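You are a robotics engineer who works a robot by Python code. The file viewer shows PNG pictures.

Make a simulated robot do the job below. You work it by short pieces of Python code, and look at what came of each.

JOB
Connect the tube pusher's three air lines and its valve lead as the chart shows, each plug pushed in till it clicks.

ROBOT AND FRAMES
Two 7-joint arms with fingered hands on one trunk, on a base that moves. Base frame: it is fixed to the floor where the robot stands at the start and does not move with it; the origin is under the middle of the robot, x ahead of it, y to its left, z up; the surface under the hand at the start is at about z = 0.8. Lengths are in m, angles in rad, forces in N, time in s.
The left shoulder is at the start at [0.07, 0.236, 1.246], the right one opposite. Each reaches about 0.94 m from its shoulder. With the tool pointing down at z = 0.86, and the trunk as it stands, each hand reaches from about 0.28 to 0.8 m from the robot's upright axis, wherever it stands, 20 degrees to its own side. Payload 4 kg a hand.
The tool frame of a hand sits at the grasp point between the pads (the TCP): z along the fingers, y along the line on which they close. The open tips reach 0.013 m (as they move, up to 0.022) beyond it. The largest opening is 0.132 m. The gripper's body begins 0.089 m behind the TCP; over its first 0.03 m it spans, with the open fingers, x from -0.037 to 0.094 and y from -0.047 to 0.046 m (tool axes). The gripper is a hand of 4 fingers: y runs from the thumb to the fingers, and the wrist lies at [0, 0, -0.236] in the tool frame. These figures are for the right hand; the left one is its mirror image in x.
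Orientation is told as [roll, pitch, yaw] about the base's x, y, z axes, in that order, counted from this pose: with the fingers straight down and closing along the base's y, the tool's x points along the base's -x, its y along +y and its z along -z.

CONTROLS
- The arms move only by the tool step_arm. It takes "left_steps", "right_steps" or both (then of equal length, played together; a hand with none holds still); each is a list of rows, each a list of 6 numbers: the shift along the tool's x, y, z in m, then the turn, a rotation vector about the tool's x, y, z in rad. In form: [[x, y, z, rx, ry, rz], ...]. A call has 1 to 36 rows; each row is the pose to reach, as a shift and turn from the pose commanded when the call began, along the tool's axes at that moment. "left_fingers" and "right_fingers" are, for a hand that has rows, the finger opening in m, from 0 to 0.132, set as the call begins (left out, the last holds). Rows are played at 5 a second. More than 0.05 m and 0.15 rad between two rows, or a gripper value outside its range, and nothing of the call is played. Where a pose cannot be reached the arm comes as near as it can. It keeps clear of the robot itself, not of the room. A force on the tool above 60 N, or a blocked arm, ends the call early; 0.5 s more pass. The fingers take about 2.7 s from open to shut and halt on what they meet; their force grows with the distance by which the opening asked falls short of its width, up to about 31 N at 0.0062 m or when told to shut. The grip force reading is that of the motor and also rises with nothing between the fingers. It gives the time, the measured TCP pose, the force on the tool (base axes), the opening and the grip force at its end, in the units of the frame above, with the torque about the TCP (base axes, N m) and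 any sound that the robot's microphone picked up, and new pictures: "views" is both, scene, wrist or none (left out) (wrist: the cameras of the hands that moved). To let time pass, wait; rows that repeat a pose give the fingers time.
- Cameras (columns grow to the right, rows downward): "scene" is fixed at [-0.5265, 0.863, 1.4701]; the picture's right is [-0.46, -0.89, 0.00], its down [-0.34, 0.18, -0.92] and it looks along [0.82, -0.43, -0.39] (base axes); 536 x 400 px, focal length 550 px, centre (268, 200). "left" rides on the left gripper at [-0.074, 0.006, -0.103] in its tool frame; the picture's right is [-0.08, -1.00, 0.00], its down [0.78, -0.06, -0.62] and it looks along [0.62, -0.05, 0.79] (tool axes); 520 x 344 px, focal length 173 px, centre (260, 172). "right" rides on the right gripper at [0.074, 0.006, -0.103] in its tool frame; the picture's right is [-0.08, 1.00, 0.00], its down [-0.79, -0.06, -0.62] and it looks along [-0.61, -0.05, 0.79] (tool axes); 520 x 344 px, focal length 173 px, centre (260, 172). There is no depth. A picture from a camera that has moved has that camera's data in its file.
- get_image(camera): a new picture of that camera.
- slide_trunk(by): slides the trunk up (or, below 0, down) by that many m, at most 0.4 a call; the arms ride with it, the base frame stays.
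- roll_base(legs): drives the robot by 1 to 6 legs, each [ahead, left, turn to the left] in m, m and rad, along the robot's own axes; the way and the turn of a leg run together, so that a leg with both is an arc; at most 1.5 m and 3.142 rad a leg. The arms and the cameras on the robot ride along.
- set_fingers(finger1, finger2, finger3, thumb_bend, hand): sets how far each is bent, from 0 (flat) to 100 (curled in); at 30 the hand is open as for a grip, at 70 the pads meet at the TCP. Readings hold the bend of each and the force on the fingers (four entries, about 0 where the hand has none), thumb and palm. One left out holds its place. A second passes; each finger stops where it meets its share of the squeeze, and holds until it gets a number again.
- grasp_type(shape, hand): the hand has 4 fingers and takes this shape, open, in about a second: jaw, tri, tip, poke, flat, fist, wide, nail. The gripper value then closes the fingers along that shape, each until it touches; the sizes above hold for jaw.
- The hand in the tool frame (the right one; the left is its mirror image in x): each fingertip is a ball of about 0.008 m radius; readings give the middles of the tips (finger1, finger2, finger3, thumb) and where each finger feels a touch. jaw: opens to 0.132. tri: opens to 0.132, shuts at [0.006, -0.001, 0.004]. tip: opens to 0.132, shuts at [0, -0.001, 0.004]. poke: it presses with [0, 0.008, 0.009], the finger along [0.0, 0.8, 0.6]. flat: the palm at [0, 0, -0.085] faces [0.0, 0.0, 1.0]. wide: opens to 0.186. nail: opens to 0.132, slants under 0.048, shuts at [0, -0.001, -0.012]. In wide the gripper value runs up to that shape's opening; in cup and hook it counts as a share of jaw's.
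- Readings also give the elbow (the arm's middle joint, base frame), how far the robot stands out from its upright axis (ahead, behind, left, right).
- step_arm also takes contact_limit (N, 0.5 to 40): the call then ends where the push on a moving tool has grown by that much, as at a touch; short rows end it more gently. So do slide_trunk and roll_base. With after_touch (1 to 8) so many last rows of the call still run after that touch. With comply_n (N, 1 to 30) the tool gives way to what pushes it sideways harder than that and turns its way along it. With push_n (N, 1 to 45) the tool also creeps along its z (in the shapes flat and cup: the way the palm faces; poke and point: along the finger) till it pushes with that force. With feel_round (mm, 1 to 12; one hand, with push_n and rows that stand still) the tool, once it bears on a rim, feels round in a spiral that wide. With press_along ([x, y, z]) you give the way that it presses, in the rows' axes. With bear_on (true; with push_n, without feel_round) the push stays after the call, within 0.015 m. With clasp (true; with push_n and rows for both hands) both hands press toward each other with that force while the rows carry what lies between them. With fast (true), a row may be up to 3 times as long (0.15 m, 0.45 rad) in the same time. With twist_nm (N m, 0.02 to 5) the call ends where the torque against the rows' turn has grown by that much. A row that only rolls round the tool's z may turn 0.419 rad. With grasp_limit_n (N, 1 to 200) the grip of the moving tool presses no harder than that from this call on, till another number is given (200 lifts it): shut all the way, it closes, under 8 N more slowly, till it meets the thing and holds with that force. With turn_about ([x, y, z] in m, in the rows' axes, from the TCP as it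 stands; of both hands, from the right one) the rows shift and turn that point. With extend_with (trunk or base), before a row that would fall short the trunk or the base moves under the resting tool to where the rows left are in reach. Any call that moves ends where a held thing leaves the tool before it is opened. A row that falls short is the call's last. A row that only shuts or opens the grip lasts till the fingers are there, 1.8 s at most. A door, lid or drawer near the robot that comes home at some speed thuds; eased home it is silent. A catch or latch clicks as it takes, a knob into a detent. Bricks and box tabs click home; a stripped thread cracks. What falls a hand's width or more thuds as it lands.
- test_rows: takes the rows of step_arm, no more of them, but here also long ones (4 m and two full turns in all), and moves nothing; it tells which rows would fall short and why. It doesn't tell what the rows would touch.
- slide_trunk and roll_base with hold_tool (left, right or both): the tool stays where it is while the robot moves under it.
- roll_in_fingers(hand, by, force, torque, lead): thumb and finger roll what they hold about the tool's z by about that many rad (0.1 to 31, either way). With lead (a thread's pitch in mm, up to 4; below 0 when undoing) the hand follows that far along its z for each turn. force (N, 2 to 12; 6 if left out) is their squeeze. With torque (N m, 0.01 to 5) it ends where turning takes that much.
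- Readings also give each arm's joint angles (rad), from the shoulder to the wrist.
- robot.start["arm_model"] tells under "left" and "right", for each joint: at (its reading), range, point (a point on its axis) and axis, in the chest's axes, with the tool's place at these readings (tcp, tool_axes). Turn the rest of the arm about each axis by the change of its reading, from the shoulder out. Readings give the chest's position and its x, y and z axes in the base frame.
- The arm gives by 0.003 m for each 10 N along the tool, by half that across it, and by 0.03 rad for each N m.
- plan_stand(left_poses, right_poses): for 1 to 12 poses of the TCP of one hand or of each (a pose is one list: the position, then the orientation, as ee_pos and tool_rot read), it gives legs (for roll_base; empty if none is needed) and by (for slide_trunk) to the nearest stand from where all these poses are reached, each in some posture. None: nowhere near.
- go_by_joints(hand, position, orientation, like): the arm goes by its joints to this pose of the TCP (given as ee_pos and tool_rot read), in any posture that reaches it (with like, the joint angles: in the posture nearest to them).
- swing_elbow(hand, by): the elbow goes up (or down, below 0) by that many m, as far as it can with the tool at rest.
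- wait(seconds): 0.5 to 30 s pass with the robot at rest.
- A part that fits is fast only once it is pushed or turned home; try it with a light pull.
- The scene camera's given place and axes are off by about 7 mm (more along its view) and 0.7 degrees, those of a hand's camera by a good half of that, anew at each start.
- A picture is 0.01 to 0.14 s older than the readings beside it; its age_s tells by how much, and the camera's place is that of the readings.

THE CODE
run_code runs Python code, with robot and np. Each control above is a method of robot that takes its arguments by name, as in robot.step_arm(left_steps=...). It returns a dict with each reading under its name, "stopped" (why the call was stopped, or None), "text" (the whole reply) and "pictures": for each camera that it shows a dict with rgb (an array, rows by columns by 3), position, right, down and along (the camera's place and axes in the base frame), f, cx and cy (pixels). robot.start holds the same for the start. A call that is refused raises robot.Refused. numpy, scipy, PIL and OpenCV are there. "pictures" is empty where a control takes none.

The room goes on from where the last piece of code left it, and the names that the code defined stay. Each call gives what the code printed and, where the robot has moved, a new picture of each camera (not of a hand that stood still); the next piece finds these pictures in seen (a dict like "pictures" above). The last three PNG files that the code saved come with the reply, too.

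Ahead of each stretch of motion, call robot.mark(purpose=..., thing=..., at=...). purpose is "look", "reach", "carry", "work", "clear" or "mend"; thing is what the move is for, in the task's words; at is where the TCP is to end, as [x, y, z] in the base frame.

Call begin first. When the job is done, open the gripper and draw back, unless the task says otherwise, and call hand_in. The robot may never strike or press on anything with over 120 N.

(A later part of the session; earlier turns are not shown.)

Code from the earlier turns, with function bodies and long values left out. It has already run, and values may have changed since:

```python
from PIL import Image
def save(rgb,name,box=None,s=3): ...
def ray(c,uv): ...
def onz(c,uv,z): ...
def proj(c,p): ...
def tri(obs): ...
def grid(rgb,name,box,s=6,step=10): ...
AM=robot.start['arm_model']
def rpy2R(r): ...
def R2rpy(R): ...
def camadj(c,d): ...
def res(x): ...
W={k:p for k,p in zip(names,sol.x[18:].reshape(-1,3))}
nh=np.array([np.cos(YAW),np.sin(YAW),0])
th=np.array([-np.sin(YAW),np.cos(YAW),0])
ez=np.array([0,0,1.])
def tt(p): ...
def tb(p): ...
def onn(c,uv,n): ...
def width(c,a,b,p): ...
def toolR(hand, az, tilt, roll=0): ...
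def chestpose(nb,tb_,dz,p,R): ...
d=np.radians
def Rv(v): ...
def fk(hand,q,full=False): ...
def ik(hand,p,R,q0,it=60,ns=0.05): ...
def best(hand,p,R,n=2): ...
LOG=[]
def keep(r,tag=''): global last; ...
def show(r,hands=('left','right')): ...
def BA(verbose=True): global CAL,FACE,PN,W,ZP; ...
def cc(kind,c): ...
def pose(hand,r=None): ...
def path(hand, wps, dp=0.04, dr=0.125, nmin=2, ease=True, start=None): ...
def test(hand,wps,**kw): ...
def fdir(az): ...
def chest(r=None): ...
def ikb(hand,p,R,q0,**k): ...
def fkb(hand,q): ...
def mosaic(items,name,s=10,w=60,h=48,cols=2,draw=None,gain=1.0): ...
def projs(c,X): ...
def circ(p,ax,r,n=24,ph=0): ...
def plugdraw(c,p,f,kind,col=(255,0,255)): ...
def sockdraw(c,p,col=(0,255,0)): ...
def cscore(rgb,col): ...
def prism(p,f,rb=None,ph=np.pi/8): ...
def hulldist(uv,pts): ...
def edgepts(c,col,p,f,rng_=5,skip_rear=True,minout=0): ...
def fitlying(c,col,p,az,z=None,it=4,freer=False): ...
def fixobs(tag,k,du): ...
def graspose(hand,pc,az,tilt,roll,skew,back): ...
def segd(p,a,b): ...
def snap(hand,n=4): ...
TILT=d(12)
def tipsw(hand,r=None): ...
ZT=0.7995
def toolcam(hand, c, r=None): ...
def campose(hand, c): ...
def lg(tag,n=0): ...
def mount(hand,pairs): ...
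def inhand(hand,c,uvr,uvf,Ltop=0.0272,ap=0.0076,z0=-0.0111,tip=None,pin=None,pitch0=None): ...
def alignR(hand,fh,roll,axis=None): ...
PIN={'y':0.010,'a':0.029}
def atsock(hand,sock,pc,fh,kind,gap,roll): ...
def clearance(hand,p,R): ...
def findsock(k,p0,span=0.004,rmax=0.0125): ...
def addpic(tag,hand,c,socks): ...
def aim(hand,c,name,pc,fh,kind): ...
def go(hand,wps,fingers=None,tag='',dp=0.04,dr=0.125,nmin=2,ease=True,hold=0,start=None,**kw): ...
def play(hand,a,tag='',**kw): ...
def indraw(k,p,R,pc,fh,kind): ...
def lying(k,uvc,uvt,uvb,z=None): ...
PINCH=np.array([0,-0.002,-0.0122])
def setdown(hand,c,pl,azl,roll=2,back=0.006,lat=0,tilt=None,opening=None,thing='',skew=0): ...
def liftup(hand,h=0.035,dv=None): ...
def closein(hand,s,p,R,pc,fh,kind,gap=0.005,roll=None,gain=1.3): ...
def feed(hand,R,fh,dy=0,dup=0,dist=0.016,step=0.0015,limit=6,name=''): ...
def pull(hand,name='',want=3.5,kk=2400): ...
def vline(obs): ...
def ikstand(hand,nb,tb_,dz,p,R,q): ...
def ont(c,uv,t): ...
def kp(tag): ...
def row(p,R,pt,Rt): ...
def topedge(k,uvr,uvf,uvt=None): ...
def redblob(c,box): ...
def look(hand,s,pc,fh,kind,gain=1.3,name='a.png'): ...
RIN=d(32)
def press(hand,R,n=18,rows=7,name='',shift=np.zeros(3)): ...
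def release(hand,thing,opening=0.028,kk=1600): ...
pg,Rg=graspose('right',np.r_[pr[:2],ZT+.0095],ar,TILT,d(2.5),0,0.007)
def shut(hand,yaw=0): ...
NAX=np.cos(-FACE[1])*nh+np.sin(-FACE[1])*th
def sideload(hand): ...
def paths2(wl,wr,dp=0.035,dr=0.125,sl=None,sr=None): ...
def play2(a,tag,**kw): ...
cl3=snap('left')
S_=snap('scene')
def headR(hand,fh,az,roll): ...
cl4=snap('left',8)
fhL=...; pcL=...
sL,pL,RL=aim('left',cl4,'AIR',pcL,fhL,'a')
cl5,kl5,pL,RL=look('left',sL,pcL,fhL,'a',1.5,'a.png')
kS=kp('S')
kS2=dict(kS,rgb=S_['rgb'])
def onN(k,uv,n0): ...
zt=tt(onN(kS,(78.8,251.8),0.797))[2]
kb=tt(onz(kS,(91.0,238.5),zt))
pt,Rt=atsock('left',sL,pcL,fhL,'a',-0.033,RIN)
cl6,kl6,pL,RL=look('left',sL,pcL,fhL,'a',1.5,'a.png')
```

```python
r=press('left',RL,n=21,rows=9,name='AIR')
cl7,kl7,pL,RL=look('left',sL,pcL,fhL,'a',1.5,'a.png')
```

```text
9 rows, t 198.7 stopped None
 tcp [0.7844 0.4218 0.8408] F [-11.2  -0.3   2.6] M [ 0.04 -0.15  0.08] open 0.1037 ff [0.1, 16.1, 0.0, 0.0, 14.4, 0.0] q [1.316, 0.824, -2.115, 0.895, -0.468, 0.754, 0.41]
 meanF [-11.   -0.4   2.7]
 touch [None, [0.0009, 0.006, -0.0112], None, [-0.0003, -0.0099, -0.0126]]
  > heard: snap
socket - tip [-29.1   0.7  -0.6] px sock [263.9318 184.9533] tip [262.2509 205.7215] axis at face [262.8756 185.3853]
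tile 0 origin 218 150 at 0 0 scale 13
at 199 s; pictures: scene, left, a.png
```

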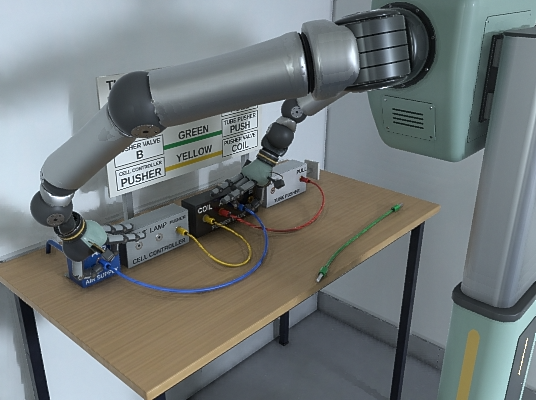

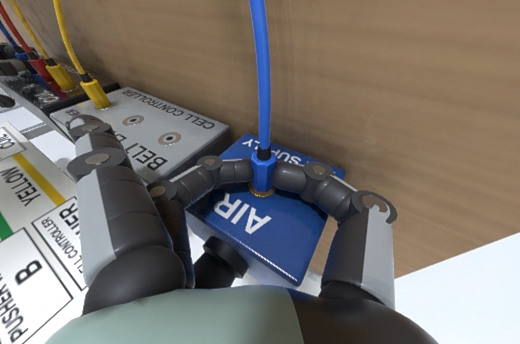

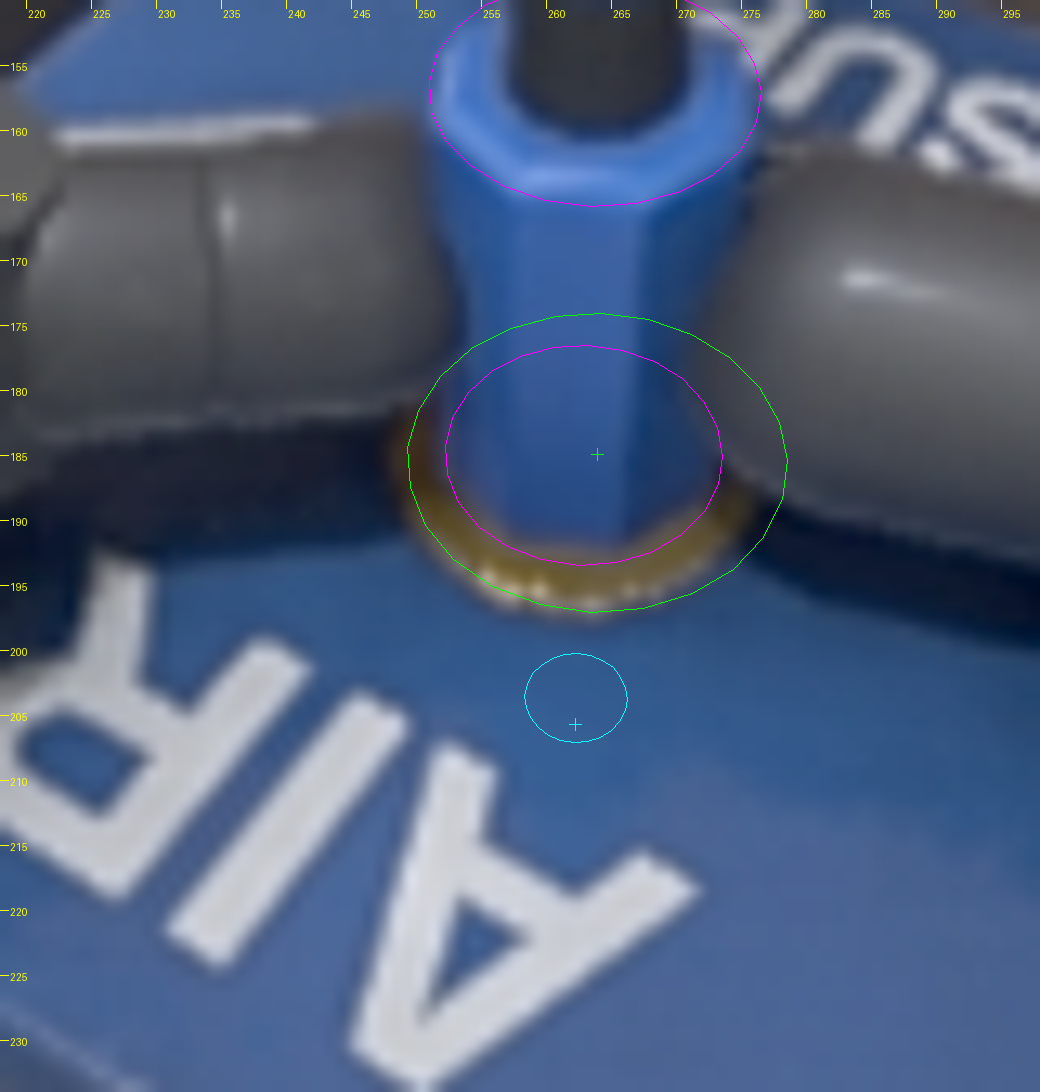

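```python
r=pull('left','AIR',want=3.5,kk=1900)
cl8=snap('left');mosaic([(cl7,(262,185)),(cl8,(262,185))],'b.png',9,60,60,2,gain=1.6)
```

```text
5 rows, t 199.8 stopped None
 tcp [0.7829 0.4223 0.8415] F [2.7 1.3 1. ] M [-0.01  0.03 -0.01] open 0.1042 ff [0.0, 14.8, 0.0, 0.1, 15.4, 0.1] q [1.323, 0.843, -2.11, 0.929, -0.468, 0.733, 0.405]
 touch [None, [0.0008, 0.0061, -0.0107], None, [0.0002, -0.0092, -0.0134]]
 drew back 7.7 moved [-1.5  0.5  0.7]
tile 0 origin 232 155 at 0 0 scale 9
tile 1 origin 232 155 at 540 0 scale 9
at 200 s; pictures: scene, b.png
```

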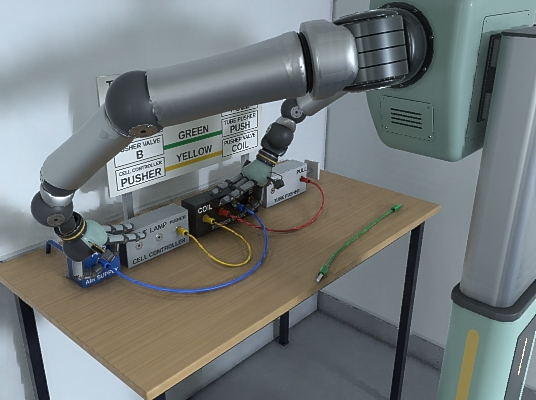

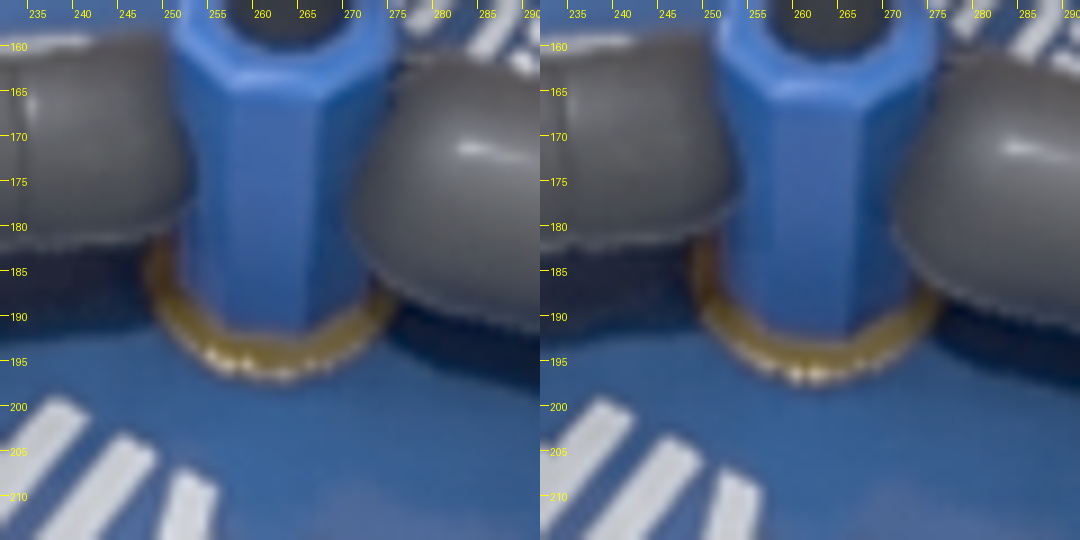

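```python
r=release('left','blue plug in air supply AIR',kk=2000)
for i,(t_,r_) in enumerate(LOG[44:62]):print(44+i,t_,r_['time'],tt(r_['right_ee_pos']),r_['right_tool_rot'],r_['right_joint angles'],r_['right_elbow'])
print(AM['right'] if isinstance(AM,dict) else AM)
S2=snap('scene');kS2=dict(kS,rgb=S2['rgb'])
mosaic([(kS2,(330,265)),(kS2,(388,218))],'a.png',10,60,50,2,gain=1.3)
Image.fromarray(S2['rgb'][150:330,60:450]).resize((1170,540),Image.BICUBIC).save('s.png')
```

```text
3 rows, t 201.0 stopped None
 tcp [0.7824 0.4224 0.8413] F [-0.1 -0.2 -0.3] M [-0.   -0.01 -0.02] open 0.0265 ff [0.1, 0.0, 0.1, 0.0, 0.1, 0.1] q [1.321, 0.841, -2.112, 0.922, -0.468, 0.738, 0.405]
 meanF [0.7 0.5 0.7]
44 centre red 86.9 [ 0.9368 -0.4465  0.8195] [0.035, -0.21, -1.364] [1.489, 0.473, -2.178, 0.958, -1.093, 0.106, 2.276] [0.8011, -0.1846, 1.2672]
45 down 88.0 [ 0.9353 -0.4462  0.7999] [0.057, -0.209, -1.402] [1.445, 0.468, -2.164, 0.935, -1.063, 0.079, 2.307] [0.8005, -0.1799, 1.2574]
46 touch 88.9 [ 0.9368 -0.4468  0.7987] [0.054, -0.208, -1.405] [1.438, 0.461, -2.166, 0.916, -1.061, 0.086, 2.3] [0.7987, -0.1786, 1.2521]
47 shut 91.8 [ 0.9383 -0.4468  0.7993] [0.069, -0.209, -1.408] [1.442, 0.471, -2.161, 0.935, -1.052, 0.068, 2.309] [0.7956, -0.1813, 1.2551]
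48 lift 93.7 [ 0.9332 -0.4467  0.8391] [0.053, -0.21, -1.402] [1.52, 0.525, -2.129, 1.044, -1.138, 0.051, 2.321] [0.8028, -0.1961, 1.2795]
49 draw out 98.1 [ 0.923  -0.5464  1.3002] [-0.002, -0.786, -0.612] [2.574, 0.665, -2.436, 1.653, -1.466, -0.072, 1.641] [0.6848, -0.291, 1.5421]
50 trunk up 101.5 [ 0.9231 -0.5459  1.4241] [-0.002, -0.786, -0.612] [2.574, 0.667, -2.438, 1.656, -1.466, -0.072, 1.644] [0.6874, -0.2869, 1.6699]
51 roll back 104.2 [ 0.7783 -0.4405  1.4277] [-0.002, -0.79, -0.613] [2.573, 0.665, -2.438, 1.653, -1.466, -0.072, 1.642] [0.5171, -0.2429, 1.6703]
52 spread 105.4 [ 0.7795 -0.4442  1.4247] [0.001, -0.787, -0.615] [2.578, 0.667, -2.436, 1.66, -1.47, -0.072, 1.646] [0.5153, -0.2434, 1.6671]
53 turn high 109.4 [ 0.7465 -0.4048  1.422 ] [0.005, -0.732, 0.551] [2.62, 1.333, -2.087, 1.836, -1.29, 0.147, 0.333] [0.4672, -0.4037, 1.5272]
54 wait 112.7 [ 0.7465 -0.4048  1.4219] [0.005, -0.732, 0.551] [2.62, 1.333, -2.087, 1.836, -1.29, 0.147, 0.333] [0.4672, -0.4037, 1.5272]
55 wait 113.3 [ 0.7465 -0.4048  1.4219] [0.005, -0.732, 0.551] [2.62, 1.333, -2.087, 1.836, -1.29, 0.147, 0.333] [0.4672, -0.4037, 1.5272]
56 wait 113.9 [ 0.7465 -0.4048  1.4219] [0.005, -0.732, 0.551] [2.62, 1.333, -2.087, 1.836, -1.29, 0.147, 0.333] [0.4672, -0.4037, 1.5272]
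57 wait 114.5 [ 0.7465 -0.4048  1.422 ] [0.005, -0.732, 0.551] [2.62, 1.333, -2.087, 1.836, -1.29, 0.147, 0.333] [0.4672, -0.4037, 1.5272]
58 wait 115.1 [ 0.7465 -0.4048  1.4219] [0.005, -0.732, 0.551] [2.62, 1.333, -2.087, 1.836, -1.29, 0.147, 0.333] [0.4672, -0.4037, 1.5272]
59 trunk down 116.8 [ 0.7447 -0.4041  1.337 ] [0.005, -0.732, 0.551] [2.627, 1.337, -2.098, 1.84, -1.286, 0.147, 0.333] [0.4595, -0.4056, 1.4419]
60 to A 122.8 [0.7194 0.0561 0.8403] [0.591, -0.181, 0.249] [1.335, 0.414, -2.079, 1.508, -0.34, -0.077, 1.045] [0.6241, -0.1161, 1.2657]
61 close in 124.3 [0.7441 0.0594 0.8433] [0.565, -0.106, 0.274] [1.354, 0.339, -2.053, 1.349, -0.438, 0.089, 1.07] [0.6286, -0.0895, 1.2685]
{'at': [2.2314, 0.04712, -1.90887, 1.33064, -1.46032, 0.70668, 1.20882], 'range': [[-1.15192, 2.96706], [-0.40143, 2.56563], [-2.56563, 2.56563], [0.03491, 2.51327], [-1.46608, 1.46608], [-2.00713, 2.00713], [-3.00197, 3.00197]], 'point': [[0.0657, -0.1641, 0.0003], [0.0657, -0.2373, 0.0002], [0.1477, -0.2423, 0.0643], [0.3464, -0.2244, 0.2067], [0.4862, 0.0204, 0.205], [0.5342, 0.0025, 0.1455], [0.5346, 0.0026, 0.0905]], 'axis': [[0.0, -1.0, -0.0015], [0.6163, 0.0012, -0.7875], [0.7866, -0.048, 0.6156], [-0.5692, 0.3302, 0.753], [0.7071, -0.2708, 0.6532], [0.3543, 0.9351, 0.0041], [0.0063, 0.002, -1.0]], 'slides': [False, False, False, False, False, False, False], 'tcp': [0.5357, 0.003, -0.0908], 'tool_axes': [[-1.0, 0.0003, -0.0062], [0.0003, 1.0, 0.002], [0.0063, 0.002, -1.0]]}
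tile 0 origin 300 240 at 0 0 scale 10
tile 1 origin 358 193 at 600 0 scale 10
at 201 s; pictures: scene, left, a.png, s.png
```

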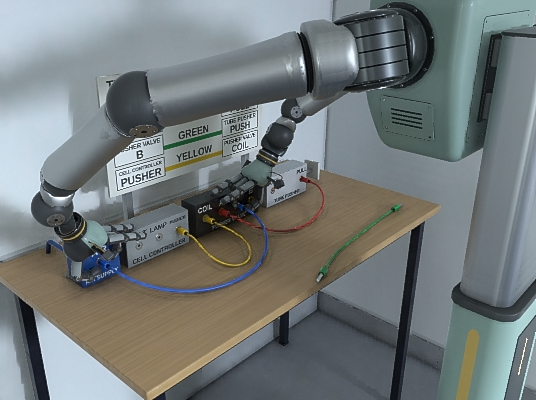

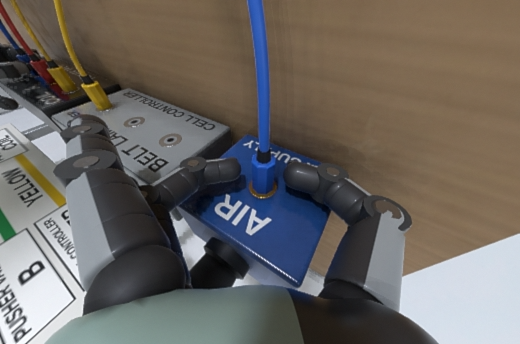

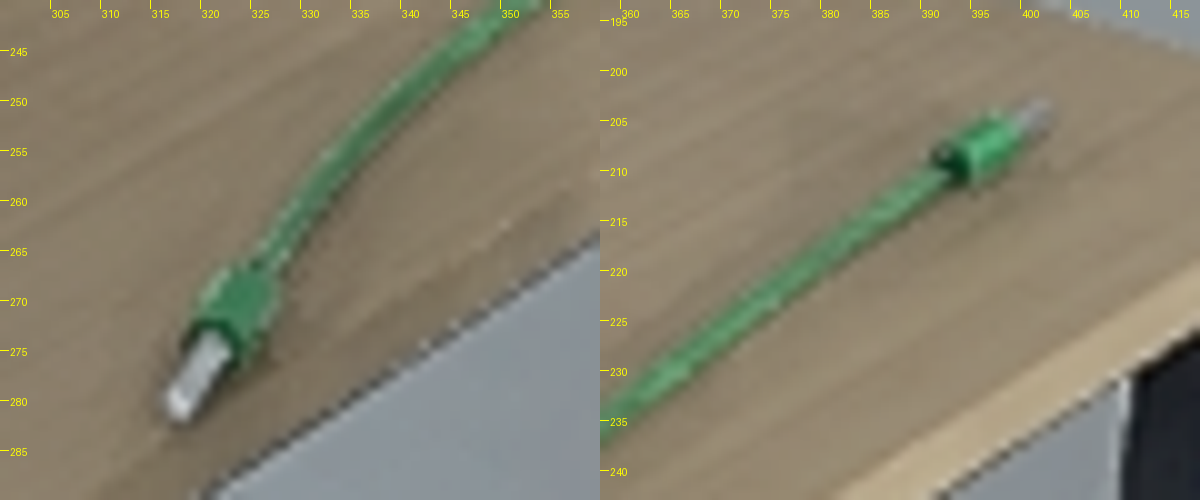

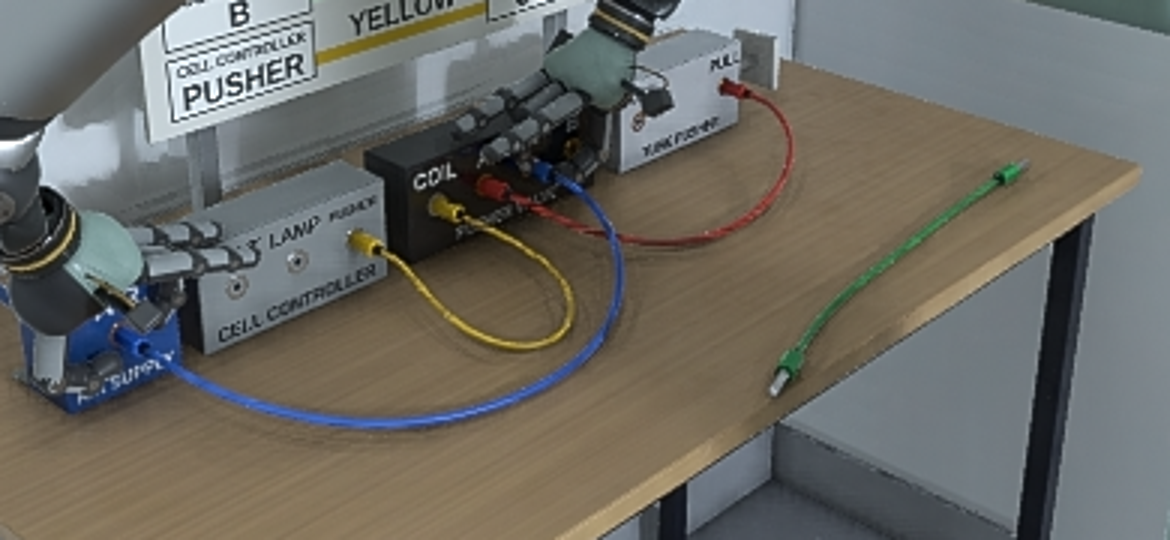

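```python
gL,agL=lying(kS,(323.2,271.3),(317.8,280.3),(325.8,267.0))
gR,agR=lying(kS,(396.6,207.6),(402,204),(392.6,209.6))
print('before',lying(kS,(608/2,532/2),(592/2,545/2),(619/2,525/2)))
print('edge',[tt(onz(kS,u,ZT)) for u in [(320,283.2),(340,271),(360,258.5)]])
print('blue',[tt(onz(kS,(60+u/3,150+v/3),ZT+0.004)) for u,v in [(250,405),(380,425),(480,408),(560,372),(605,325),(620,265)]])
print('red',[tt(onz(kS,(60+u/3,150+v/3),ZT+0.004)) for u,v in [(600,232),(670,242),(730,230),(775,195),(790,150)]])
print('green',[tt(onz(kS,(60+u/3,150+v/3),ZT+0.004)) for u,v in [(810,335),(845,295),(890,262),(940,222),(985,190)]])
# reach tests
pgR,RgR=graspose('right',np.r_[gL[:2],ZT+0.0095],agL,TILT,d(2.5),0,0.006)
p,R=pose('right')
wr=[(p+R@np.array([0,0,-0.05])-NAX*0.02,R),(tb([0.62,0.0,0.93]),toolR('right',d(45),TILT,d(15))),(pgR+ez*0.075,toolR('right',agL-d(10),TILT,d(2.5))),(pgR+ez*0.037,RgR),(pgR,RgR)]
rows=path('right',wr);print(len(rows));print(robot.test_rows(right_steps=rows)['text'])
pgL,RgL=graspose('left',np.r_[gL[:2],ZT+0.0095],agL,TILT,d(2.5),0,0.006)
p,R=pose('left')
wl=[(p+R@np.array([0,0,-0.05])-NAX*0.02,R),(tb([0.6,0.3,0.93]),toolR('left',d(55),TILT,-d(15))),(pgL+ez*0.075,toolR('left',agL-d(10),TILT,-d(2.5))),(pgL+ez*0.037,RgL),(pgL,RgL)]
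rows=path('left',wl);print(len(rows));print(robot.test_rows(left_steps=rows)['text'])
```

```text
plug [0.4433 0.0607 0.807 ] az 110.0 len 0.0654
plug [ 0.5039 -0.3898  0.807 ] az -89.7 len 0.0567
plug [0.4919 0.072  0.807 ] az 95.5 len 0.0593
before (array([0.4385, 0.2341, 0.807 ]), np.float64(1.666957251444223))
edge [array([0.4242, 0.0982, 0.7995]), array([0.422 , 0.0216, 0.7995]), array([ 0.4204, -0.0628,  0.7995])]
blue [array([0.708 , 0.3806, 0.8035]), array([0.6158, 0.3325, 0.8035]), array([0.5787, 0.2665, 0.8035]), array([0.5709, 0.1879, 0.8035]), array([0.5954, 0.1088, 0.8035]), array([0.6583, 0.02  , 0.8035])]
red [array([ 0.7159, -0.0168,  0.8035]), array([ 0.6555, -0.045 ,  0.8035]), array([ 0.6312, -0.102 ,  0.8035]), array([ 0.6474, -0.1927,  0.8035]), array([ 0.7029, -0.2924,  0.8035])]
green [array([0.4619, 0.0072, 0.8035]), array([ 0.4805, -0.0696,  0.8035]), array([ 0.4867, -0.1484,  0.8035]), array([ 0.498 , -0.2503,  0.8035]), array([ 0.5044, -0.3432,  0.8035])]
20
every row is in reach
right fingertips at the last pose, as now bent (base frame): [[0.333, 0.118, 0.807], [0.381, 0.187, 0.807], [0.305, 0.153, 0.816], [0.416, 0.216, 0.806]]
21
left hand would fall short: row 14, 15, 16, 17, 18, 19, 20, 21 (row 14: joint 5, 7 at its end (1 is at the shoulder); short by 0.02 m and 0.052 rad; another posture of the arm reaches the last pose; with extend_with the robot looks for a place from which the rows are in reach)
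left fingertips at the last pose, as now bent (base frame): [[0.494, 0.251, 0.808], [0.419, 0.218, 0.808], [0.463, 0.284, 0.815], [0.382, 0.186, 0.808]]
at 201 s; pictures: scene
```

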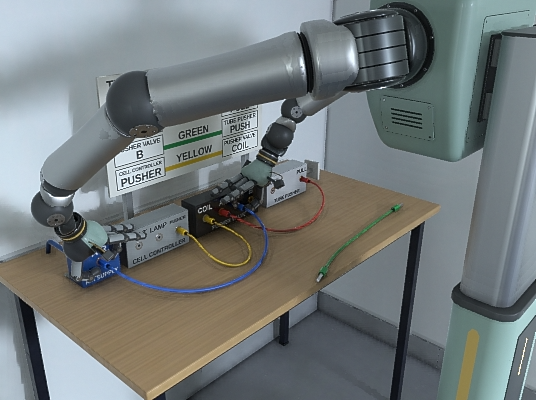

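```python
pgR,RgR=graspose('right',np.r_[gL[:2],ZT+0.0095]+nh*0.002,d(108),TILT,d(2.5),0,0.006)
p,R=pose('right')
wr=[(p+R@np.array([0,0,-0.055])-NAX*0.02,R),(tb([0.62,0.0,0.925]),toolR('right',d(45),TILT,d(15))),(pgR+ez*0.085+nh*0.02,toolR('right',d(98),TILT,d(2.5))),(pgR+ez*0.037,RgR)]
p,R=pose('left')
wl=[(p+R@np.array([0,0,-0.055])-NAX*0.02,R),(tb([0.60,0.46,1.04]),toolR('left',d(5),d(25),-d(5)))]
a_,b_=paths2(wl,wr,dp=0.035)
tr_=robot.test_rows(left_steps=a_,right_steps=b_)['text'];print(len(a_),tr_)
if tr_.startswith('every row'):
    robot.mark(purpose='reach',thing='green air line, plug for valve B',at=[float(x) for x in pgR])
    r=play2(dict(left_steps=a_+[a_[-1]],right_steps=b_+[b_[-1]]),'pre green')
    cg=snap('right');kg=cc('right',cg)
    mosaic([(cg,(255,160),plugdraw(kg,gL,fdir(agL),'a'))],'a.png',11,100,90,1,gain=1.3)
```

```text
19 every row is in reach
left fingertips at the last pose, as now bent (base frame): [[0.427, 0.532, 1.05], [0.413, 0.613, 1.052], [0.464, 0.554, 1.067], [0.391, 0.657, 1.05]]
right fingertips at the last pose, as now bent (base frame): [[0.332, 0.12, 0.844], [0.382, 0.188, 0.844], [0.305, 0.157, 0.853], [0.418, 0.216, 0.843]]
20 rows, t 205.7 stopped None
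  left tcp [0.5992 0.4594 1.0421] F [0.8 0.2 0.2] open 0.0288 ff [0.0, 0.0, 0.1, 0.1, 0.0, 0.0] q [1.888, 1.724, -1.957, 2.278, -1.133, -0.274, 0.597] tips z [1.0496 1.0549 1.0685 1.0516]
  right tcp [0.4432 0.0582 0.8321] F [-0.3  0.5 -0.7] open 0.0281 ff [0.0, 0.1, 0.0, 0.0, 0.0, 0.0] q [1.47, 0.086, -2.258, 1.988, -0.74, -0.295, -0.133] tips z [0.8435 0.8441 0.8534 0.8425]
tile 0 origin 205 115 at 0 0 scale 11
at 206 s; pictures: scene, right, left, a.png
```

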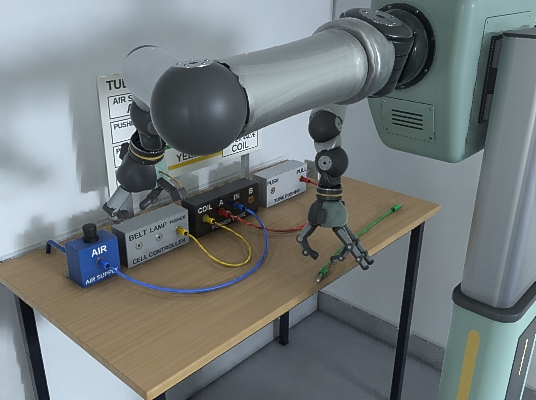

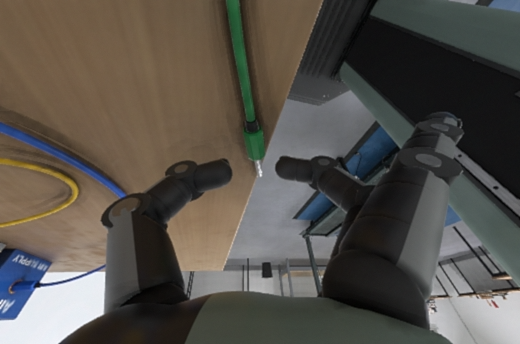

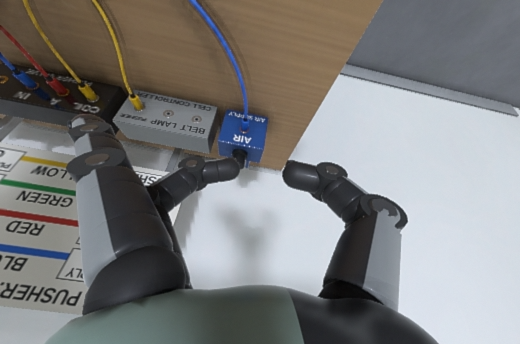

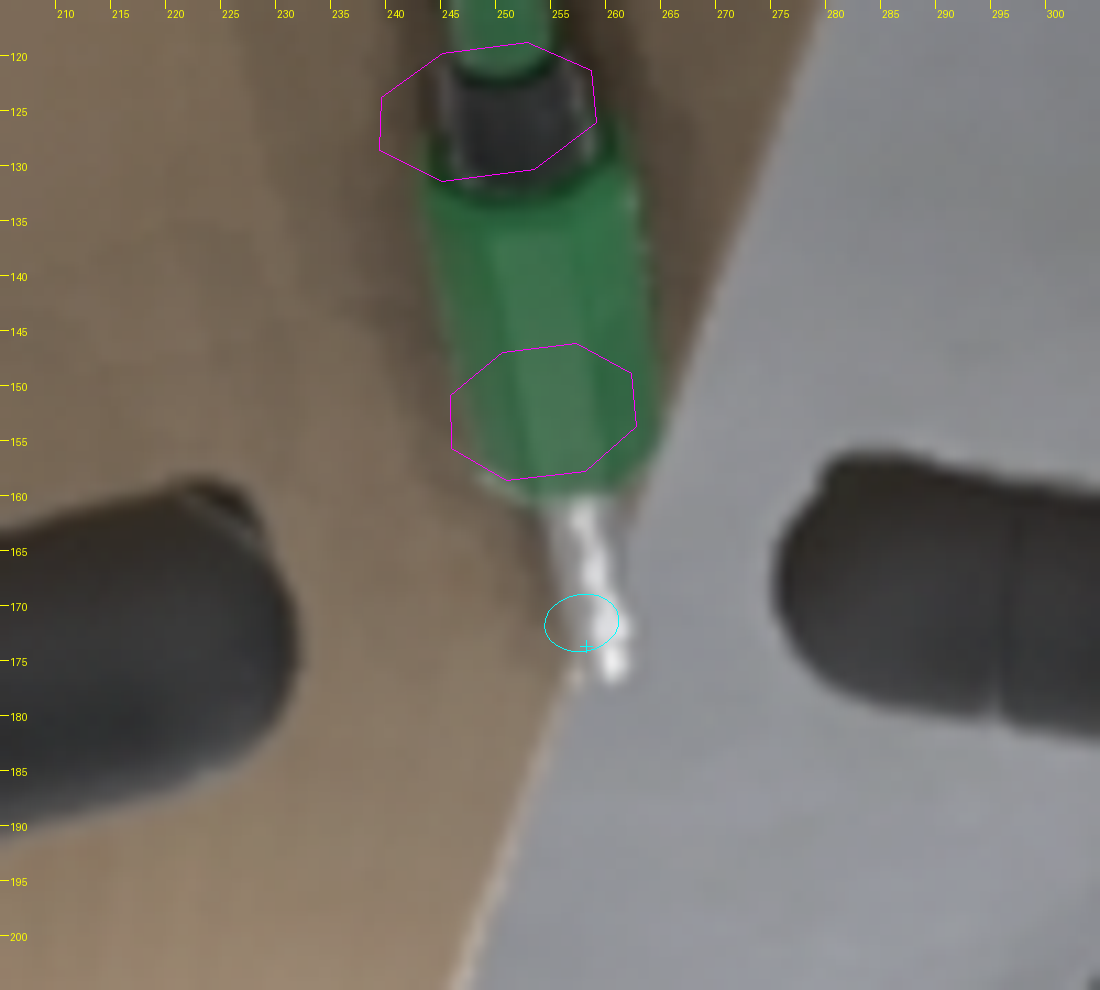

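```python
g0,ag=topedge(kg,(252.8,135.8),(256.3,159.2),(259.6,176.0))
E=[tt(onz(kg,u,ZT)) for u in [(279.5,115),(270.5,140),(265.5,154),(256,180),(246.3,204.5)]];print(E)
for t_,r_ in LOG:
    if t_ in('touch','shut','down blue','down','down slant') and r_['time']>80:
        print(t_,r_['time'],r_['right_opening'],r_['right_fingertips'][1],r_['right_fingertips'][3],r_['right_finger forces'],r_['right_touch'],tt(r_['right_ee_pos']))
print(last['right_fingertips'])
pg,Rg=graspose('right',np.r_[g0[:2],ZT+0.0095],ag,TILT,d(2.5),0,0.006)
print([tt(pg+Rg@np.array(v)) for v in last['right_fingertips']])
```

```text
plug [0.4409 0.0629 0.807 ] az 108.7 top len 0.0251
 by tip: az 109.2 len 0.0452
[array([0.4259, 0.0388, 0.7995]), array([0.4258, 0.0638, 0.7995]), array([0.4257, 0.0811, 0.7995]), array([0.4257, 0.1222, 0.7995]), array([0.4268, 0.1778, 0.7995])]
Traceback (most recent call last):
  File "code97", line 5, in <module>
    print(t_,r_['time'],r_['right_opening'],r_['right_fingertips'][1],r_['right_fingertips'][3],r_['right_finger forces'],r_['right_touch'],tt(r_['right_ee_pos']))
                                                                                                                          ~~^^^^^^^^^^^^^^^
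KeyError: 'right_touch'
at 206 s; pictures: none, as the robot has not moved
```

```python
for t_,r_ in LOG:
    if t_ in('touch','shut','down blue','down','down slant','lift') and r_['time']>80:
        p,R=pose('right',r_)
        print(t_,r_['time'],r_['right_opening'],r_['right_fingertips'][1],r_['right_fingertips'][3],r_['right_finger forces'],r_.get('right_touch'),'z',[round((p+R@np.array(r_['right_fingertips'][i]))[2],4) for i in (1,3)])
print(last['right_fingertips'],PINCH)
pg,Rg=graspose('right',np.r_[g0[:2],ZT+0.0095],ag,TILT,d(2.5),0,0.006)
print([tt(pg+Rg@np.array(v)) for v in last['right_fingertips']])
mosaic([(cg,(258,165))],'a.png',8,150,70,1,gain=2.2)
```

```text
down 88.0 0.0299 [0.0005, 0.0233, -0.0117] [0.0001, -0.0248, -0.0118] [0.0, 0.1, 0.0, 0.0, 0.0, 0.0] None z [np.float64(0.8125), np.float64(0.81)]
touch 88.9 0.0303 [0.0005, 0.0233, -0.0117] [0.0002, -0.0244, -0.0132] [0.1, 0.0, 0.0, 0.0, 3.6, 0.0] [None, None, None, [0.0061, -0.0233, -0.003]] z [np.float64(0.8113), np.float64(0.8103)]
shut 91.8 0.0101 [-0.0004, 0.0112, -0.011] [-0.0001, -0.017, -0.0128] [3.2, 6.4, 0.9, 0.1, 6.5, 0.1] [[0.023, 0.0942, 0.001], [0.0006, 0.0051, -0.0111], [-0.0219, 0.0809, 0.0092], [-0.0001, -0.0106, -0.0127]] z [np.float64(0.8109), np.float64(0.8107)]
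lift 93.7 0.0074 [0.0006, 0.0109, -0.0107] [0.0006, -0.016, -0.0126] [0.0, 13.7, 0.0, 0.0, 13.7, 0.0] [None, [-0.0002, 0.0061, -0.011], None, [-0.0001, -0.0091, -0.0117]] z [np.float64(0.85), np.float64(0.8505)]
down slant 141.4 0.0313 [0.0001, 0.0241, -0.0109] [0.0, -0.026, -0.0115] [0.0, 0.0, 0.1, 0.0, 0.0, 0.1] None z [np.float64(0.8125), np.float64(0.8107)]
touch 142.7 0.0317 [0.0001, 0.0241, -0.0109] [0.0001, -0.0261, -0.0134] [0.1, 0.0, 0.0, 0.0, 1.8, 0.0] [None, None, None, [0.0057, -0.0202, -0.0046]] z [np.float64(0.8104), np.float64(0.8106)]
shut 144.2 0.0121 [0.0007, 0.011, -0.0117] [0.0003, -0.0182, -0.0126] [2.7, 3.7, 0.1, 0.1, 3.6, 0.0] [[0.024, 0.0992, -0.0022], [0.0004, 0.0053, -0.0113], None, [0.0001, -0.0116, -0.0119]] z [np.float64(0.8103), np.float64(0.8099)]
lift 145.9 0.0084 [0.0004, 0.0104, -0.0114] [0.0003, -0.016, -0.0127] [0.0, 14.1, 0.0, 0.0, 14.1, 0.0] [None, [0.0001, 0.0055, -0.0117], None, [-0.0002, -0.0096, -0.0124]] z [np.float64(0.8433), np.float64(0.8435)]
down blue 166.9 0.0275 [-0.0005, 0.0224, -0.0095] [0.0007, -0.0232, -0.0125] [0.0, 0.0, 0.0, 0.0, 0.0, 0.0] None z [np.float64(0.8097), np.float64(0.8107)]
touch 168.2 0.0275 [-0.0005, 0.0224, -0.0095] [0.0005, -0.0232, -0.0132] [0.0, 0.0, 0.1, 0.0, 2.7, 0.0] [None, None, None, [0.0058, -0.0203, -0.0038]] z [np.float64(0.8088), np.float64(0.8106)]
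shut 171.3 0.0093 [0.0007, 0.0108, -0.0115] [0.0004, -0.017, -0.0128] [4.1, 6.5, 1.0, 0.0, 6.5, 0.0] [[0.0236, 0.0964, -0.0005], [0.0005, 0.0047, -0.0111], [-0.0225, 0.0844, 0.0079], [-0.0002, -0.01, -0.0125]] z [np.float64(0.8112), np.float64(0.8112)]
lift 173.4 0.0068 [0.0009, 0.0114, -0.0102] [0.0002, -0.0162, -0.0133] [0.1, 14.4, 0.0, 0.1, 14.3, 0.0] [None, [0.0002, 0.006, -0.0094], None, [-0.0001, -0.0087, -0.0119]] z [np.float64(0.8478), np.float64(0.85)]
[[0.0226, 0.1036, -0.0115], [-0.0005, 0.022, -0.0111], [-0.0233, 0.1016, -0.0121], [-0.0004, -0.0244, -0.0117]] [ 0.     -0.002  -0.0122]
[array([0.3497, 0.0024, 0.8082]), array([0.4198, 0.0501, 0.8091]), array([0.3376, 0.0456, 0.8183]), array([0.4638, 0.0648, 0.8076])]
tile 0 origin 183 130 at 0 0 scale 8
at 206 s; pictures: a.png
```

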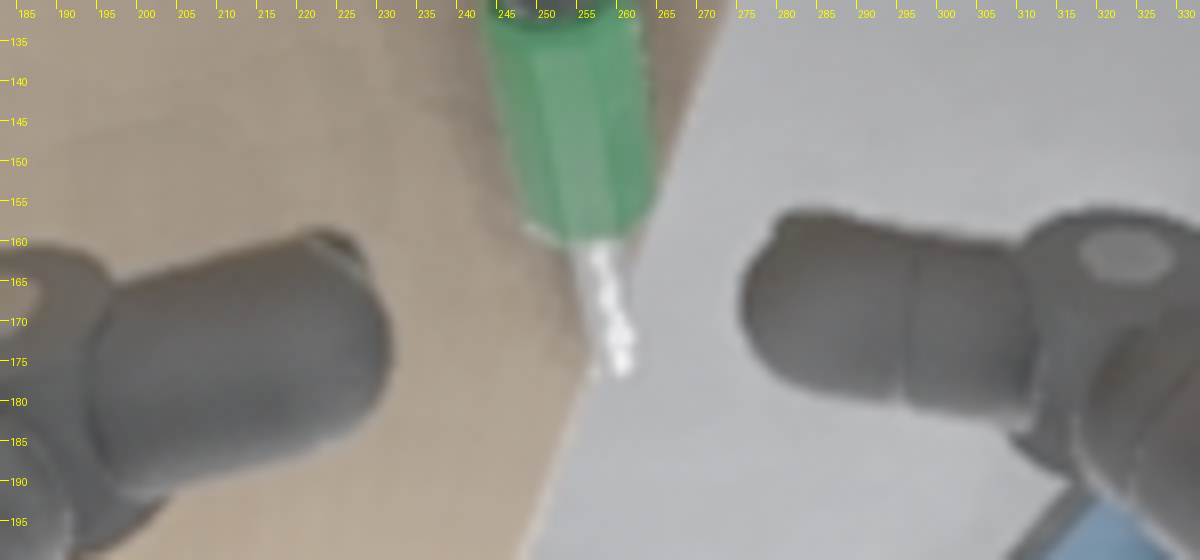

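```python
r=setdown('right',cg,g0,ag,roll=3,lat=-0.0015,opening=0.024)
cg2=snap('right');kg2=cc('right',cg2)
mosaic([(cg2,(255,180),plugdraw(kg2,g0,fdir(ag),'a'))],'a.png',11,100,80,1,gain=1.5)
```

```text
5 rows, t 207.0 stopped None
 tcp [0.4419 0.0575 0.7999] F [-0.2  0.2  0.5] M [-0.01 -0.01  0.05] open 0.0226 ff [0.0, 0.1, 0.0, 0.0, 0.0, 0.0] q [1.353, 0.115, -2.238, 1.894, -0.752, -0.319, -0.248]
4 rows, t 208.2 stopped None
 tcp [0.4401 0.0583 0.7992] F [0.8 1.4 3. ] M [-0.02 -0.03  0.03] open 0.0233 ff [0.0, 0.1, 0.0, 0.0, 2.5, 0.0] q [1.349, 0.113, -2.238, 1.892, -0.749, -0.325, -0.25]
 meanF [0.6 0.4 1.3]
 touch [None, None, None, [0.0065, -0.0188, -0.0037]]
[array([0.3508, 0.0013, 0.8122]), array([0.4216, 0.0498, 0.8112]), array([0.3383, 0.0452, 0.8212]), array([0.4617, 0.062 , 0.8105])]
tile 0 origin 205 140 at 0 0 scale 11
at 208 s; pictures: scene, right, a.png
```

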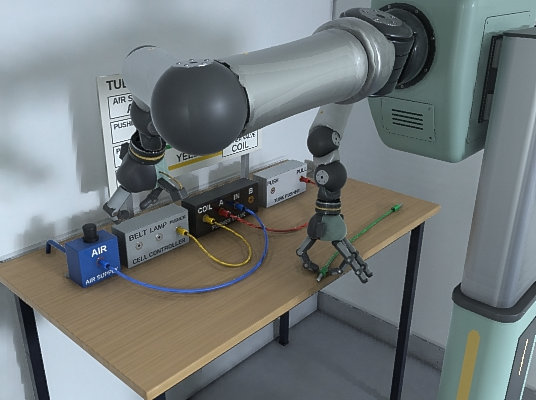

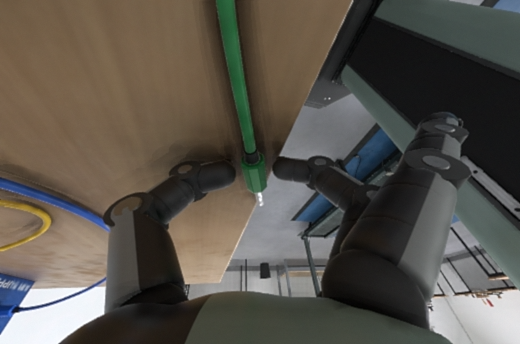

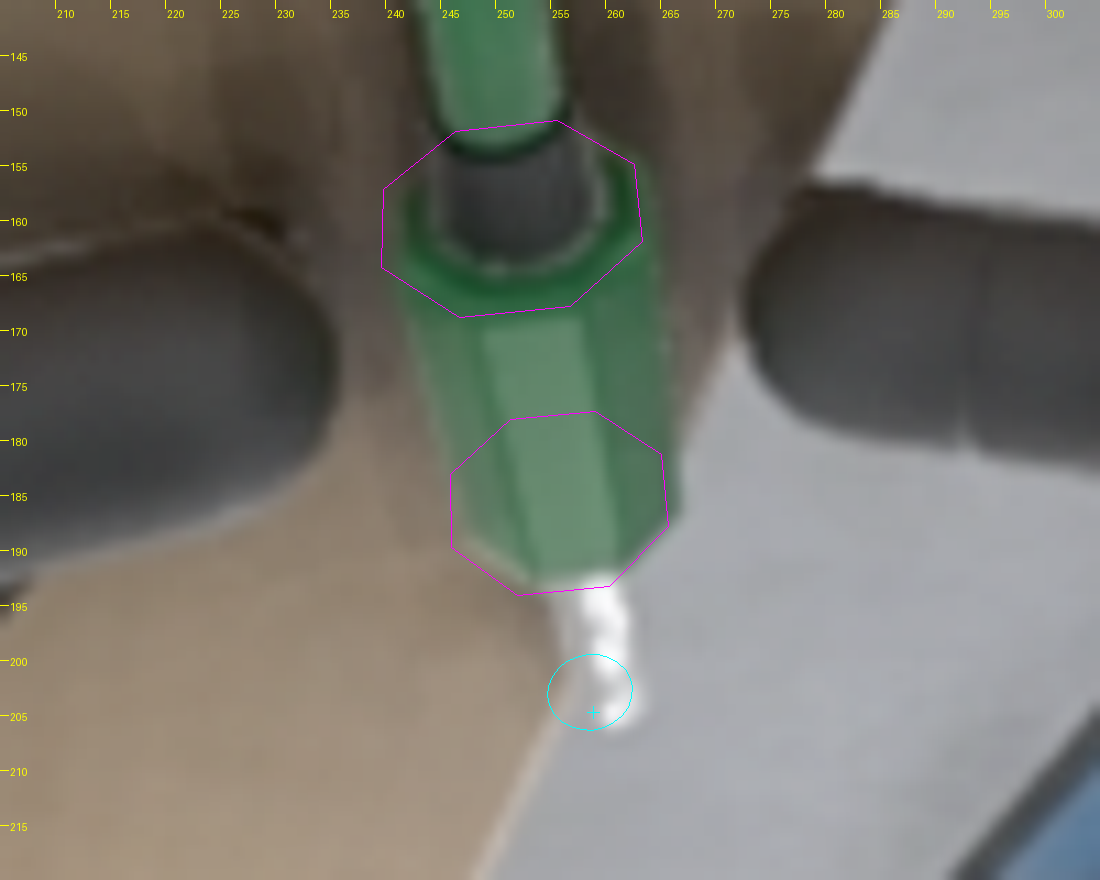

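```python
p,R=pose('right');rv=R.T@(fdir(ag)*d(-1.2)+ez*d(1.0))
rows=[list(map(float,np.r_[0,0,0,rv*min(1,(i+1)/2)])) for i in range(5)]
r=play('right',{'right_steps':rows,'right_fingers':0.0},'shut',push_n=3,grasp_limit_n=8)
print([tt(t) for t in tipsw('right')[[1,3]]],r['right_fingertips'])
cg3=snap('right')
mosaic([(cg2,(255,180)),(cg3,(255,180))],'a.png',9,70,70,2,gain=1.6)
```

```text
5 rows, t 209.7 stopped None
 tcp [0.4416 0.0586 0.7978] F [-0.9  0.  -0.7] M [-0.01  0.01  0.  ] open 0.0119 ff [0.0, 5.7, 0.0, 0.0, 5.8, 0.1] q [1.347, 0.108, -2.244, 1.897, -0.744, -0.344, -0.265]
 meanF [-0.3 -0.1  0.6]
 touch [None, [0.0003, 0.0056, -0.0125], None, [-0.0001, -0.0088, -0.0132]]
[array([0.432 , 0.0527, 0.8097]), array([0.4579, 0.0618, 0.8106])] [[0.0224, 0.0939, -0.0052], [-0.0002, 0.0114, -0.0118], [-0.0228, 0.0929, -0.0054], [-0.0004, -0.016, -0.0135]]
tile 0 origin 220 145 at 0 0 scale 9
tile 1 origin 220 145 at 630 0 scale 9
at 210 s; pictures: scene, right, a.png
```

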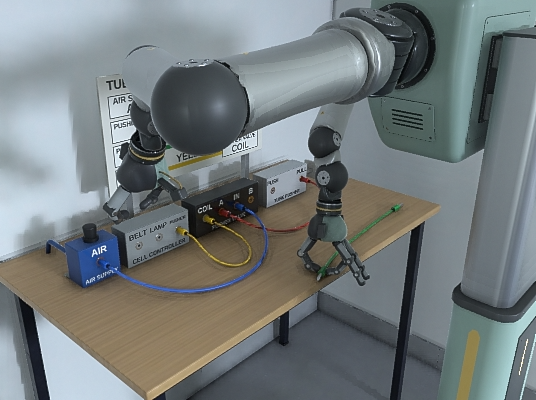

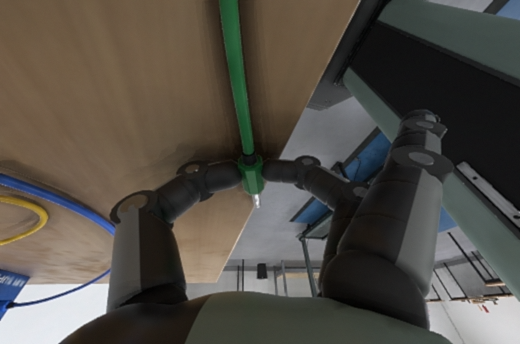

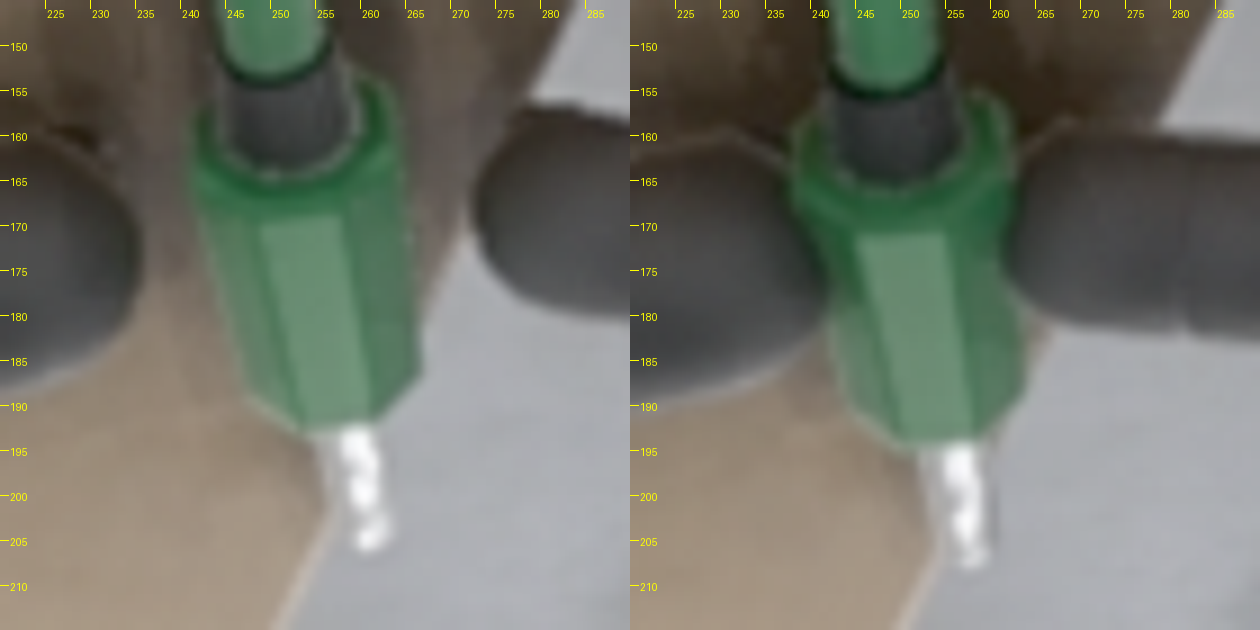

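```python
pcG,fhG=inhand('right',cg3,np.array([250.0,171.0]),np.array([253.9,194.2]),Ltop=.026,ap=.0075,z0=-.0097,tip=np.array([257.2,206.4]),pin=PIN['a'])
psr,Rsr=atsock('right',W['B'],pcG,fhG,'a',0.028,RIN)
robot.mark(purpose='carry',thing='green plug to valve B',at=[float(x) for x in psr])
r=liftup('right',0.04,dv=nh*0.012-th*0.006);print(r['right_bend'])
cg4=snap('right')
mosaic([(cg3,(255,185)),(cg4,(255,185))],'a.png',10,60,70,2,gain=1.6)
```

```text
in hand: centre [-0.007  -0.0026 -0.0083] skew -0.6 tilt 11.4 res [ 0.  -0.1 -0.   0.2  0.   0.  -0.1]
8 rows, t 211.5 stopped None
 tcp [0.4526 0.0523 0.8377] F [-0.2 -0.5 -0.2] M [0.   0.01 0.02] open 0.0097 ff [0.1, 12.3, 0.1, 0.0, 12.3, 0.1] q [1.433, 0.154, -2.194, 1.988, -0.803, -0.304, -0.216]
 touch [None, [-0.0002, 0.0075, -0.0113], None, [0.0, -0.0084, -0.0133]]
[0.1, 12.4, 0.1, 0.0, 12.3, 0.0] [[0.023, 0.1002, -0.01], [-0.0001, 0.0117, -0.0114], [-0.0229, 0.103, -0.0123], [-0.0003, -0.0158, -0.0133]]
[2.0, 73.0, 1.0, 90.0]
tile 0 origin 225 150 at 0 0 scale 10
tile 1 origin 225 150 at 600 0 scale 10
at 213 s; pictures: scene, right, a.png
```

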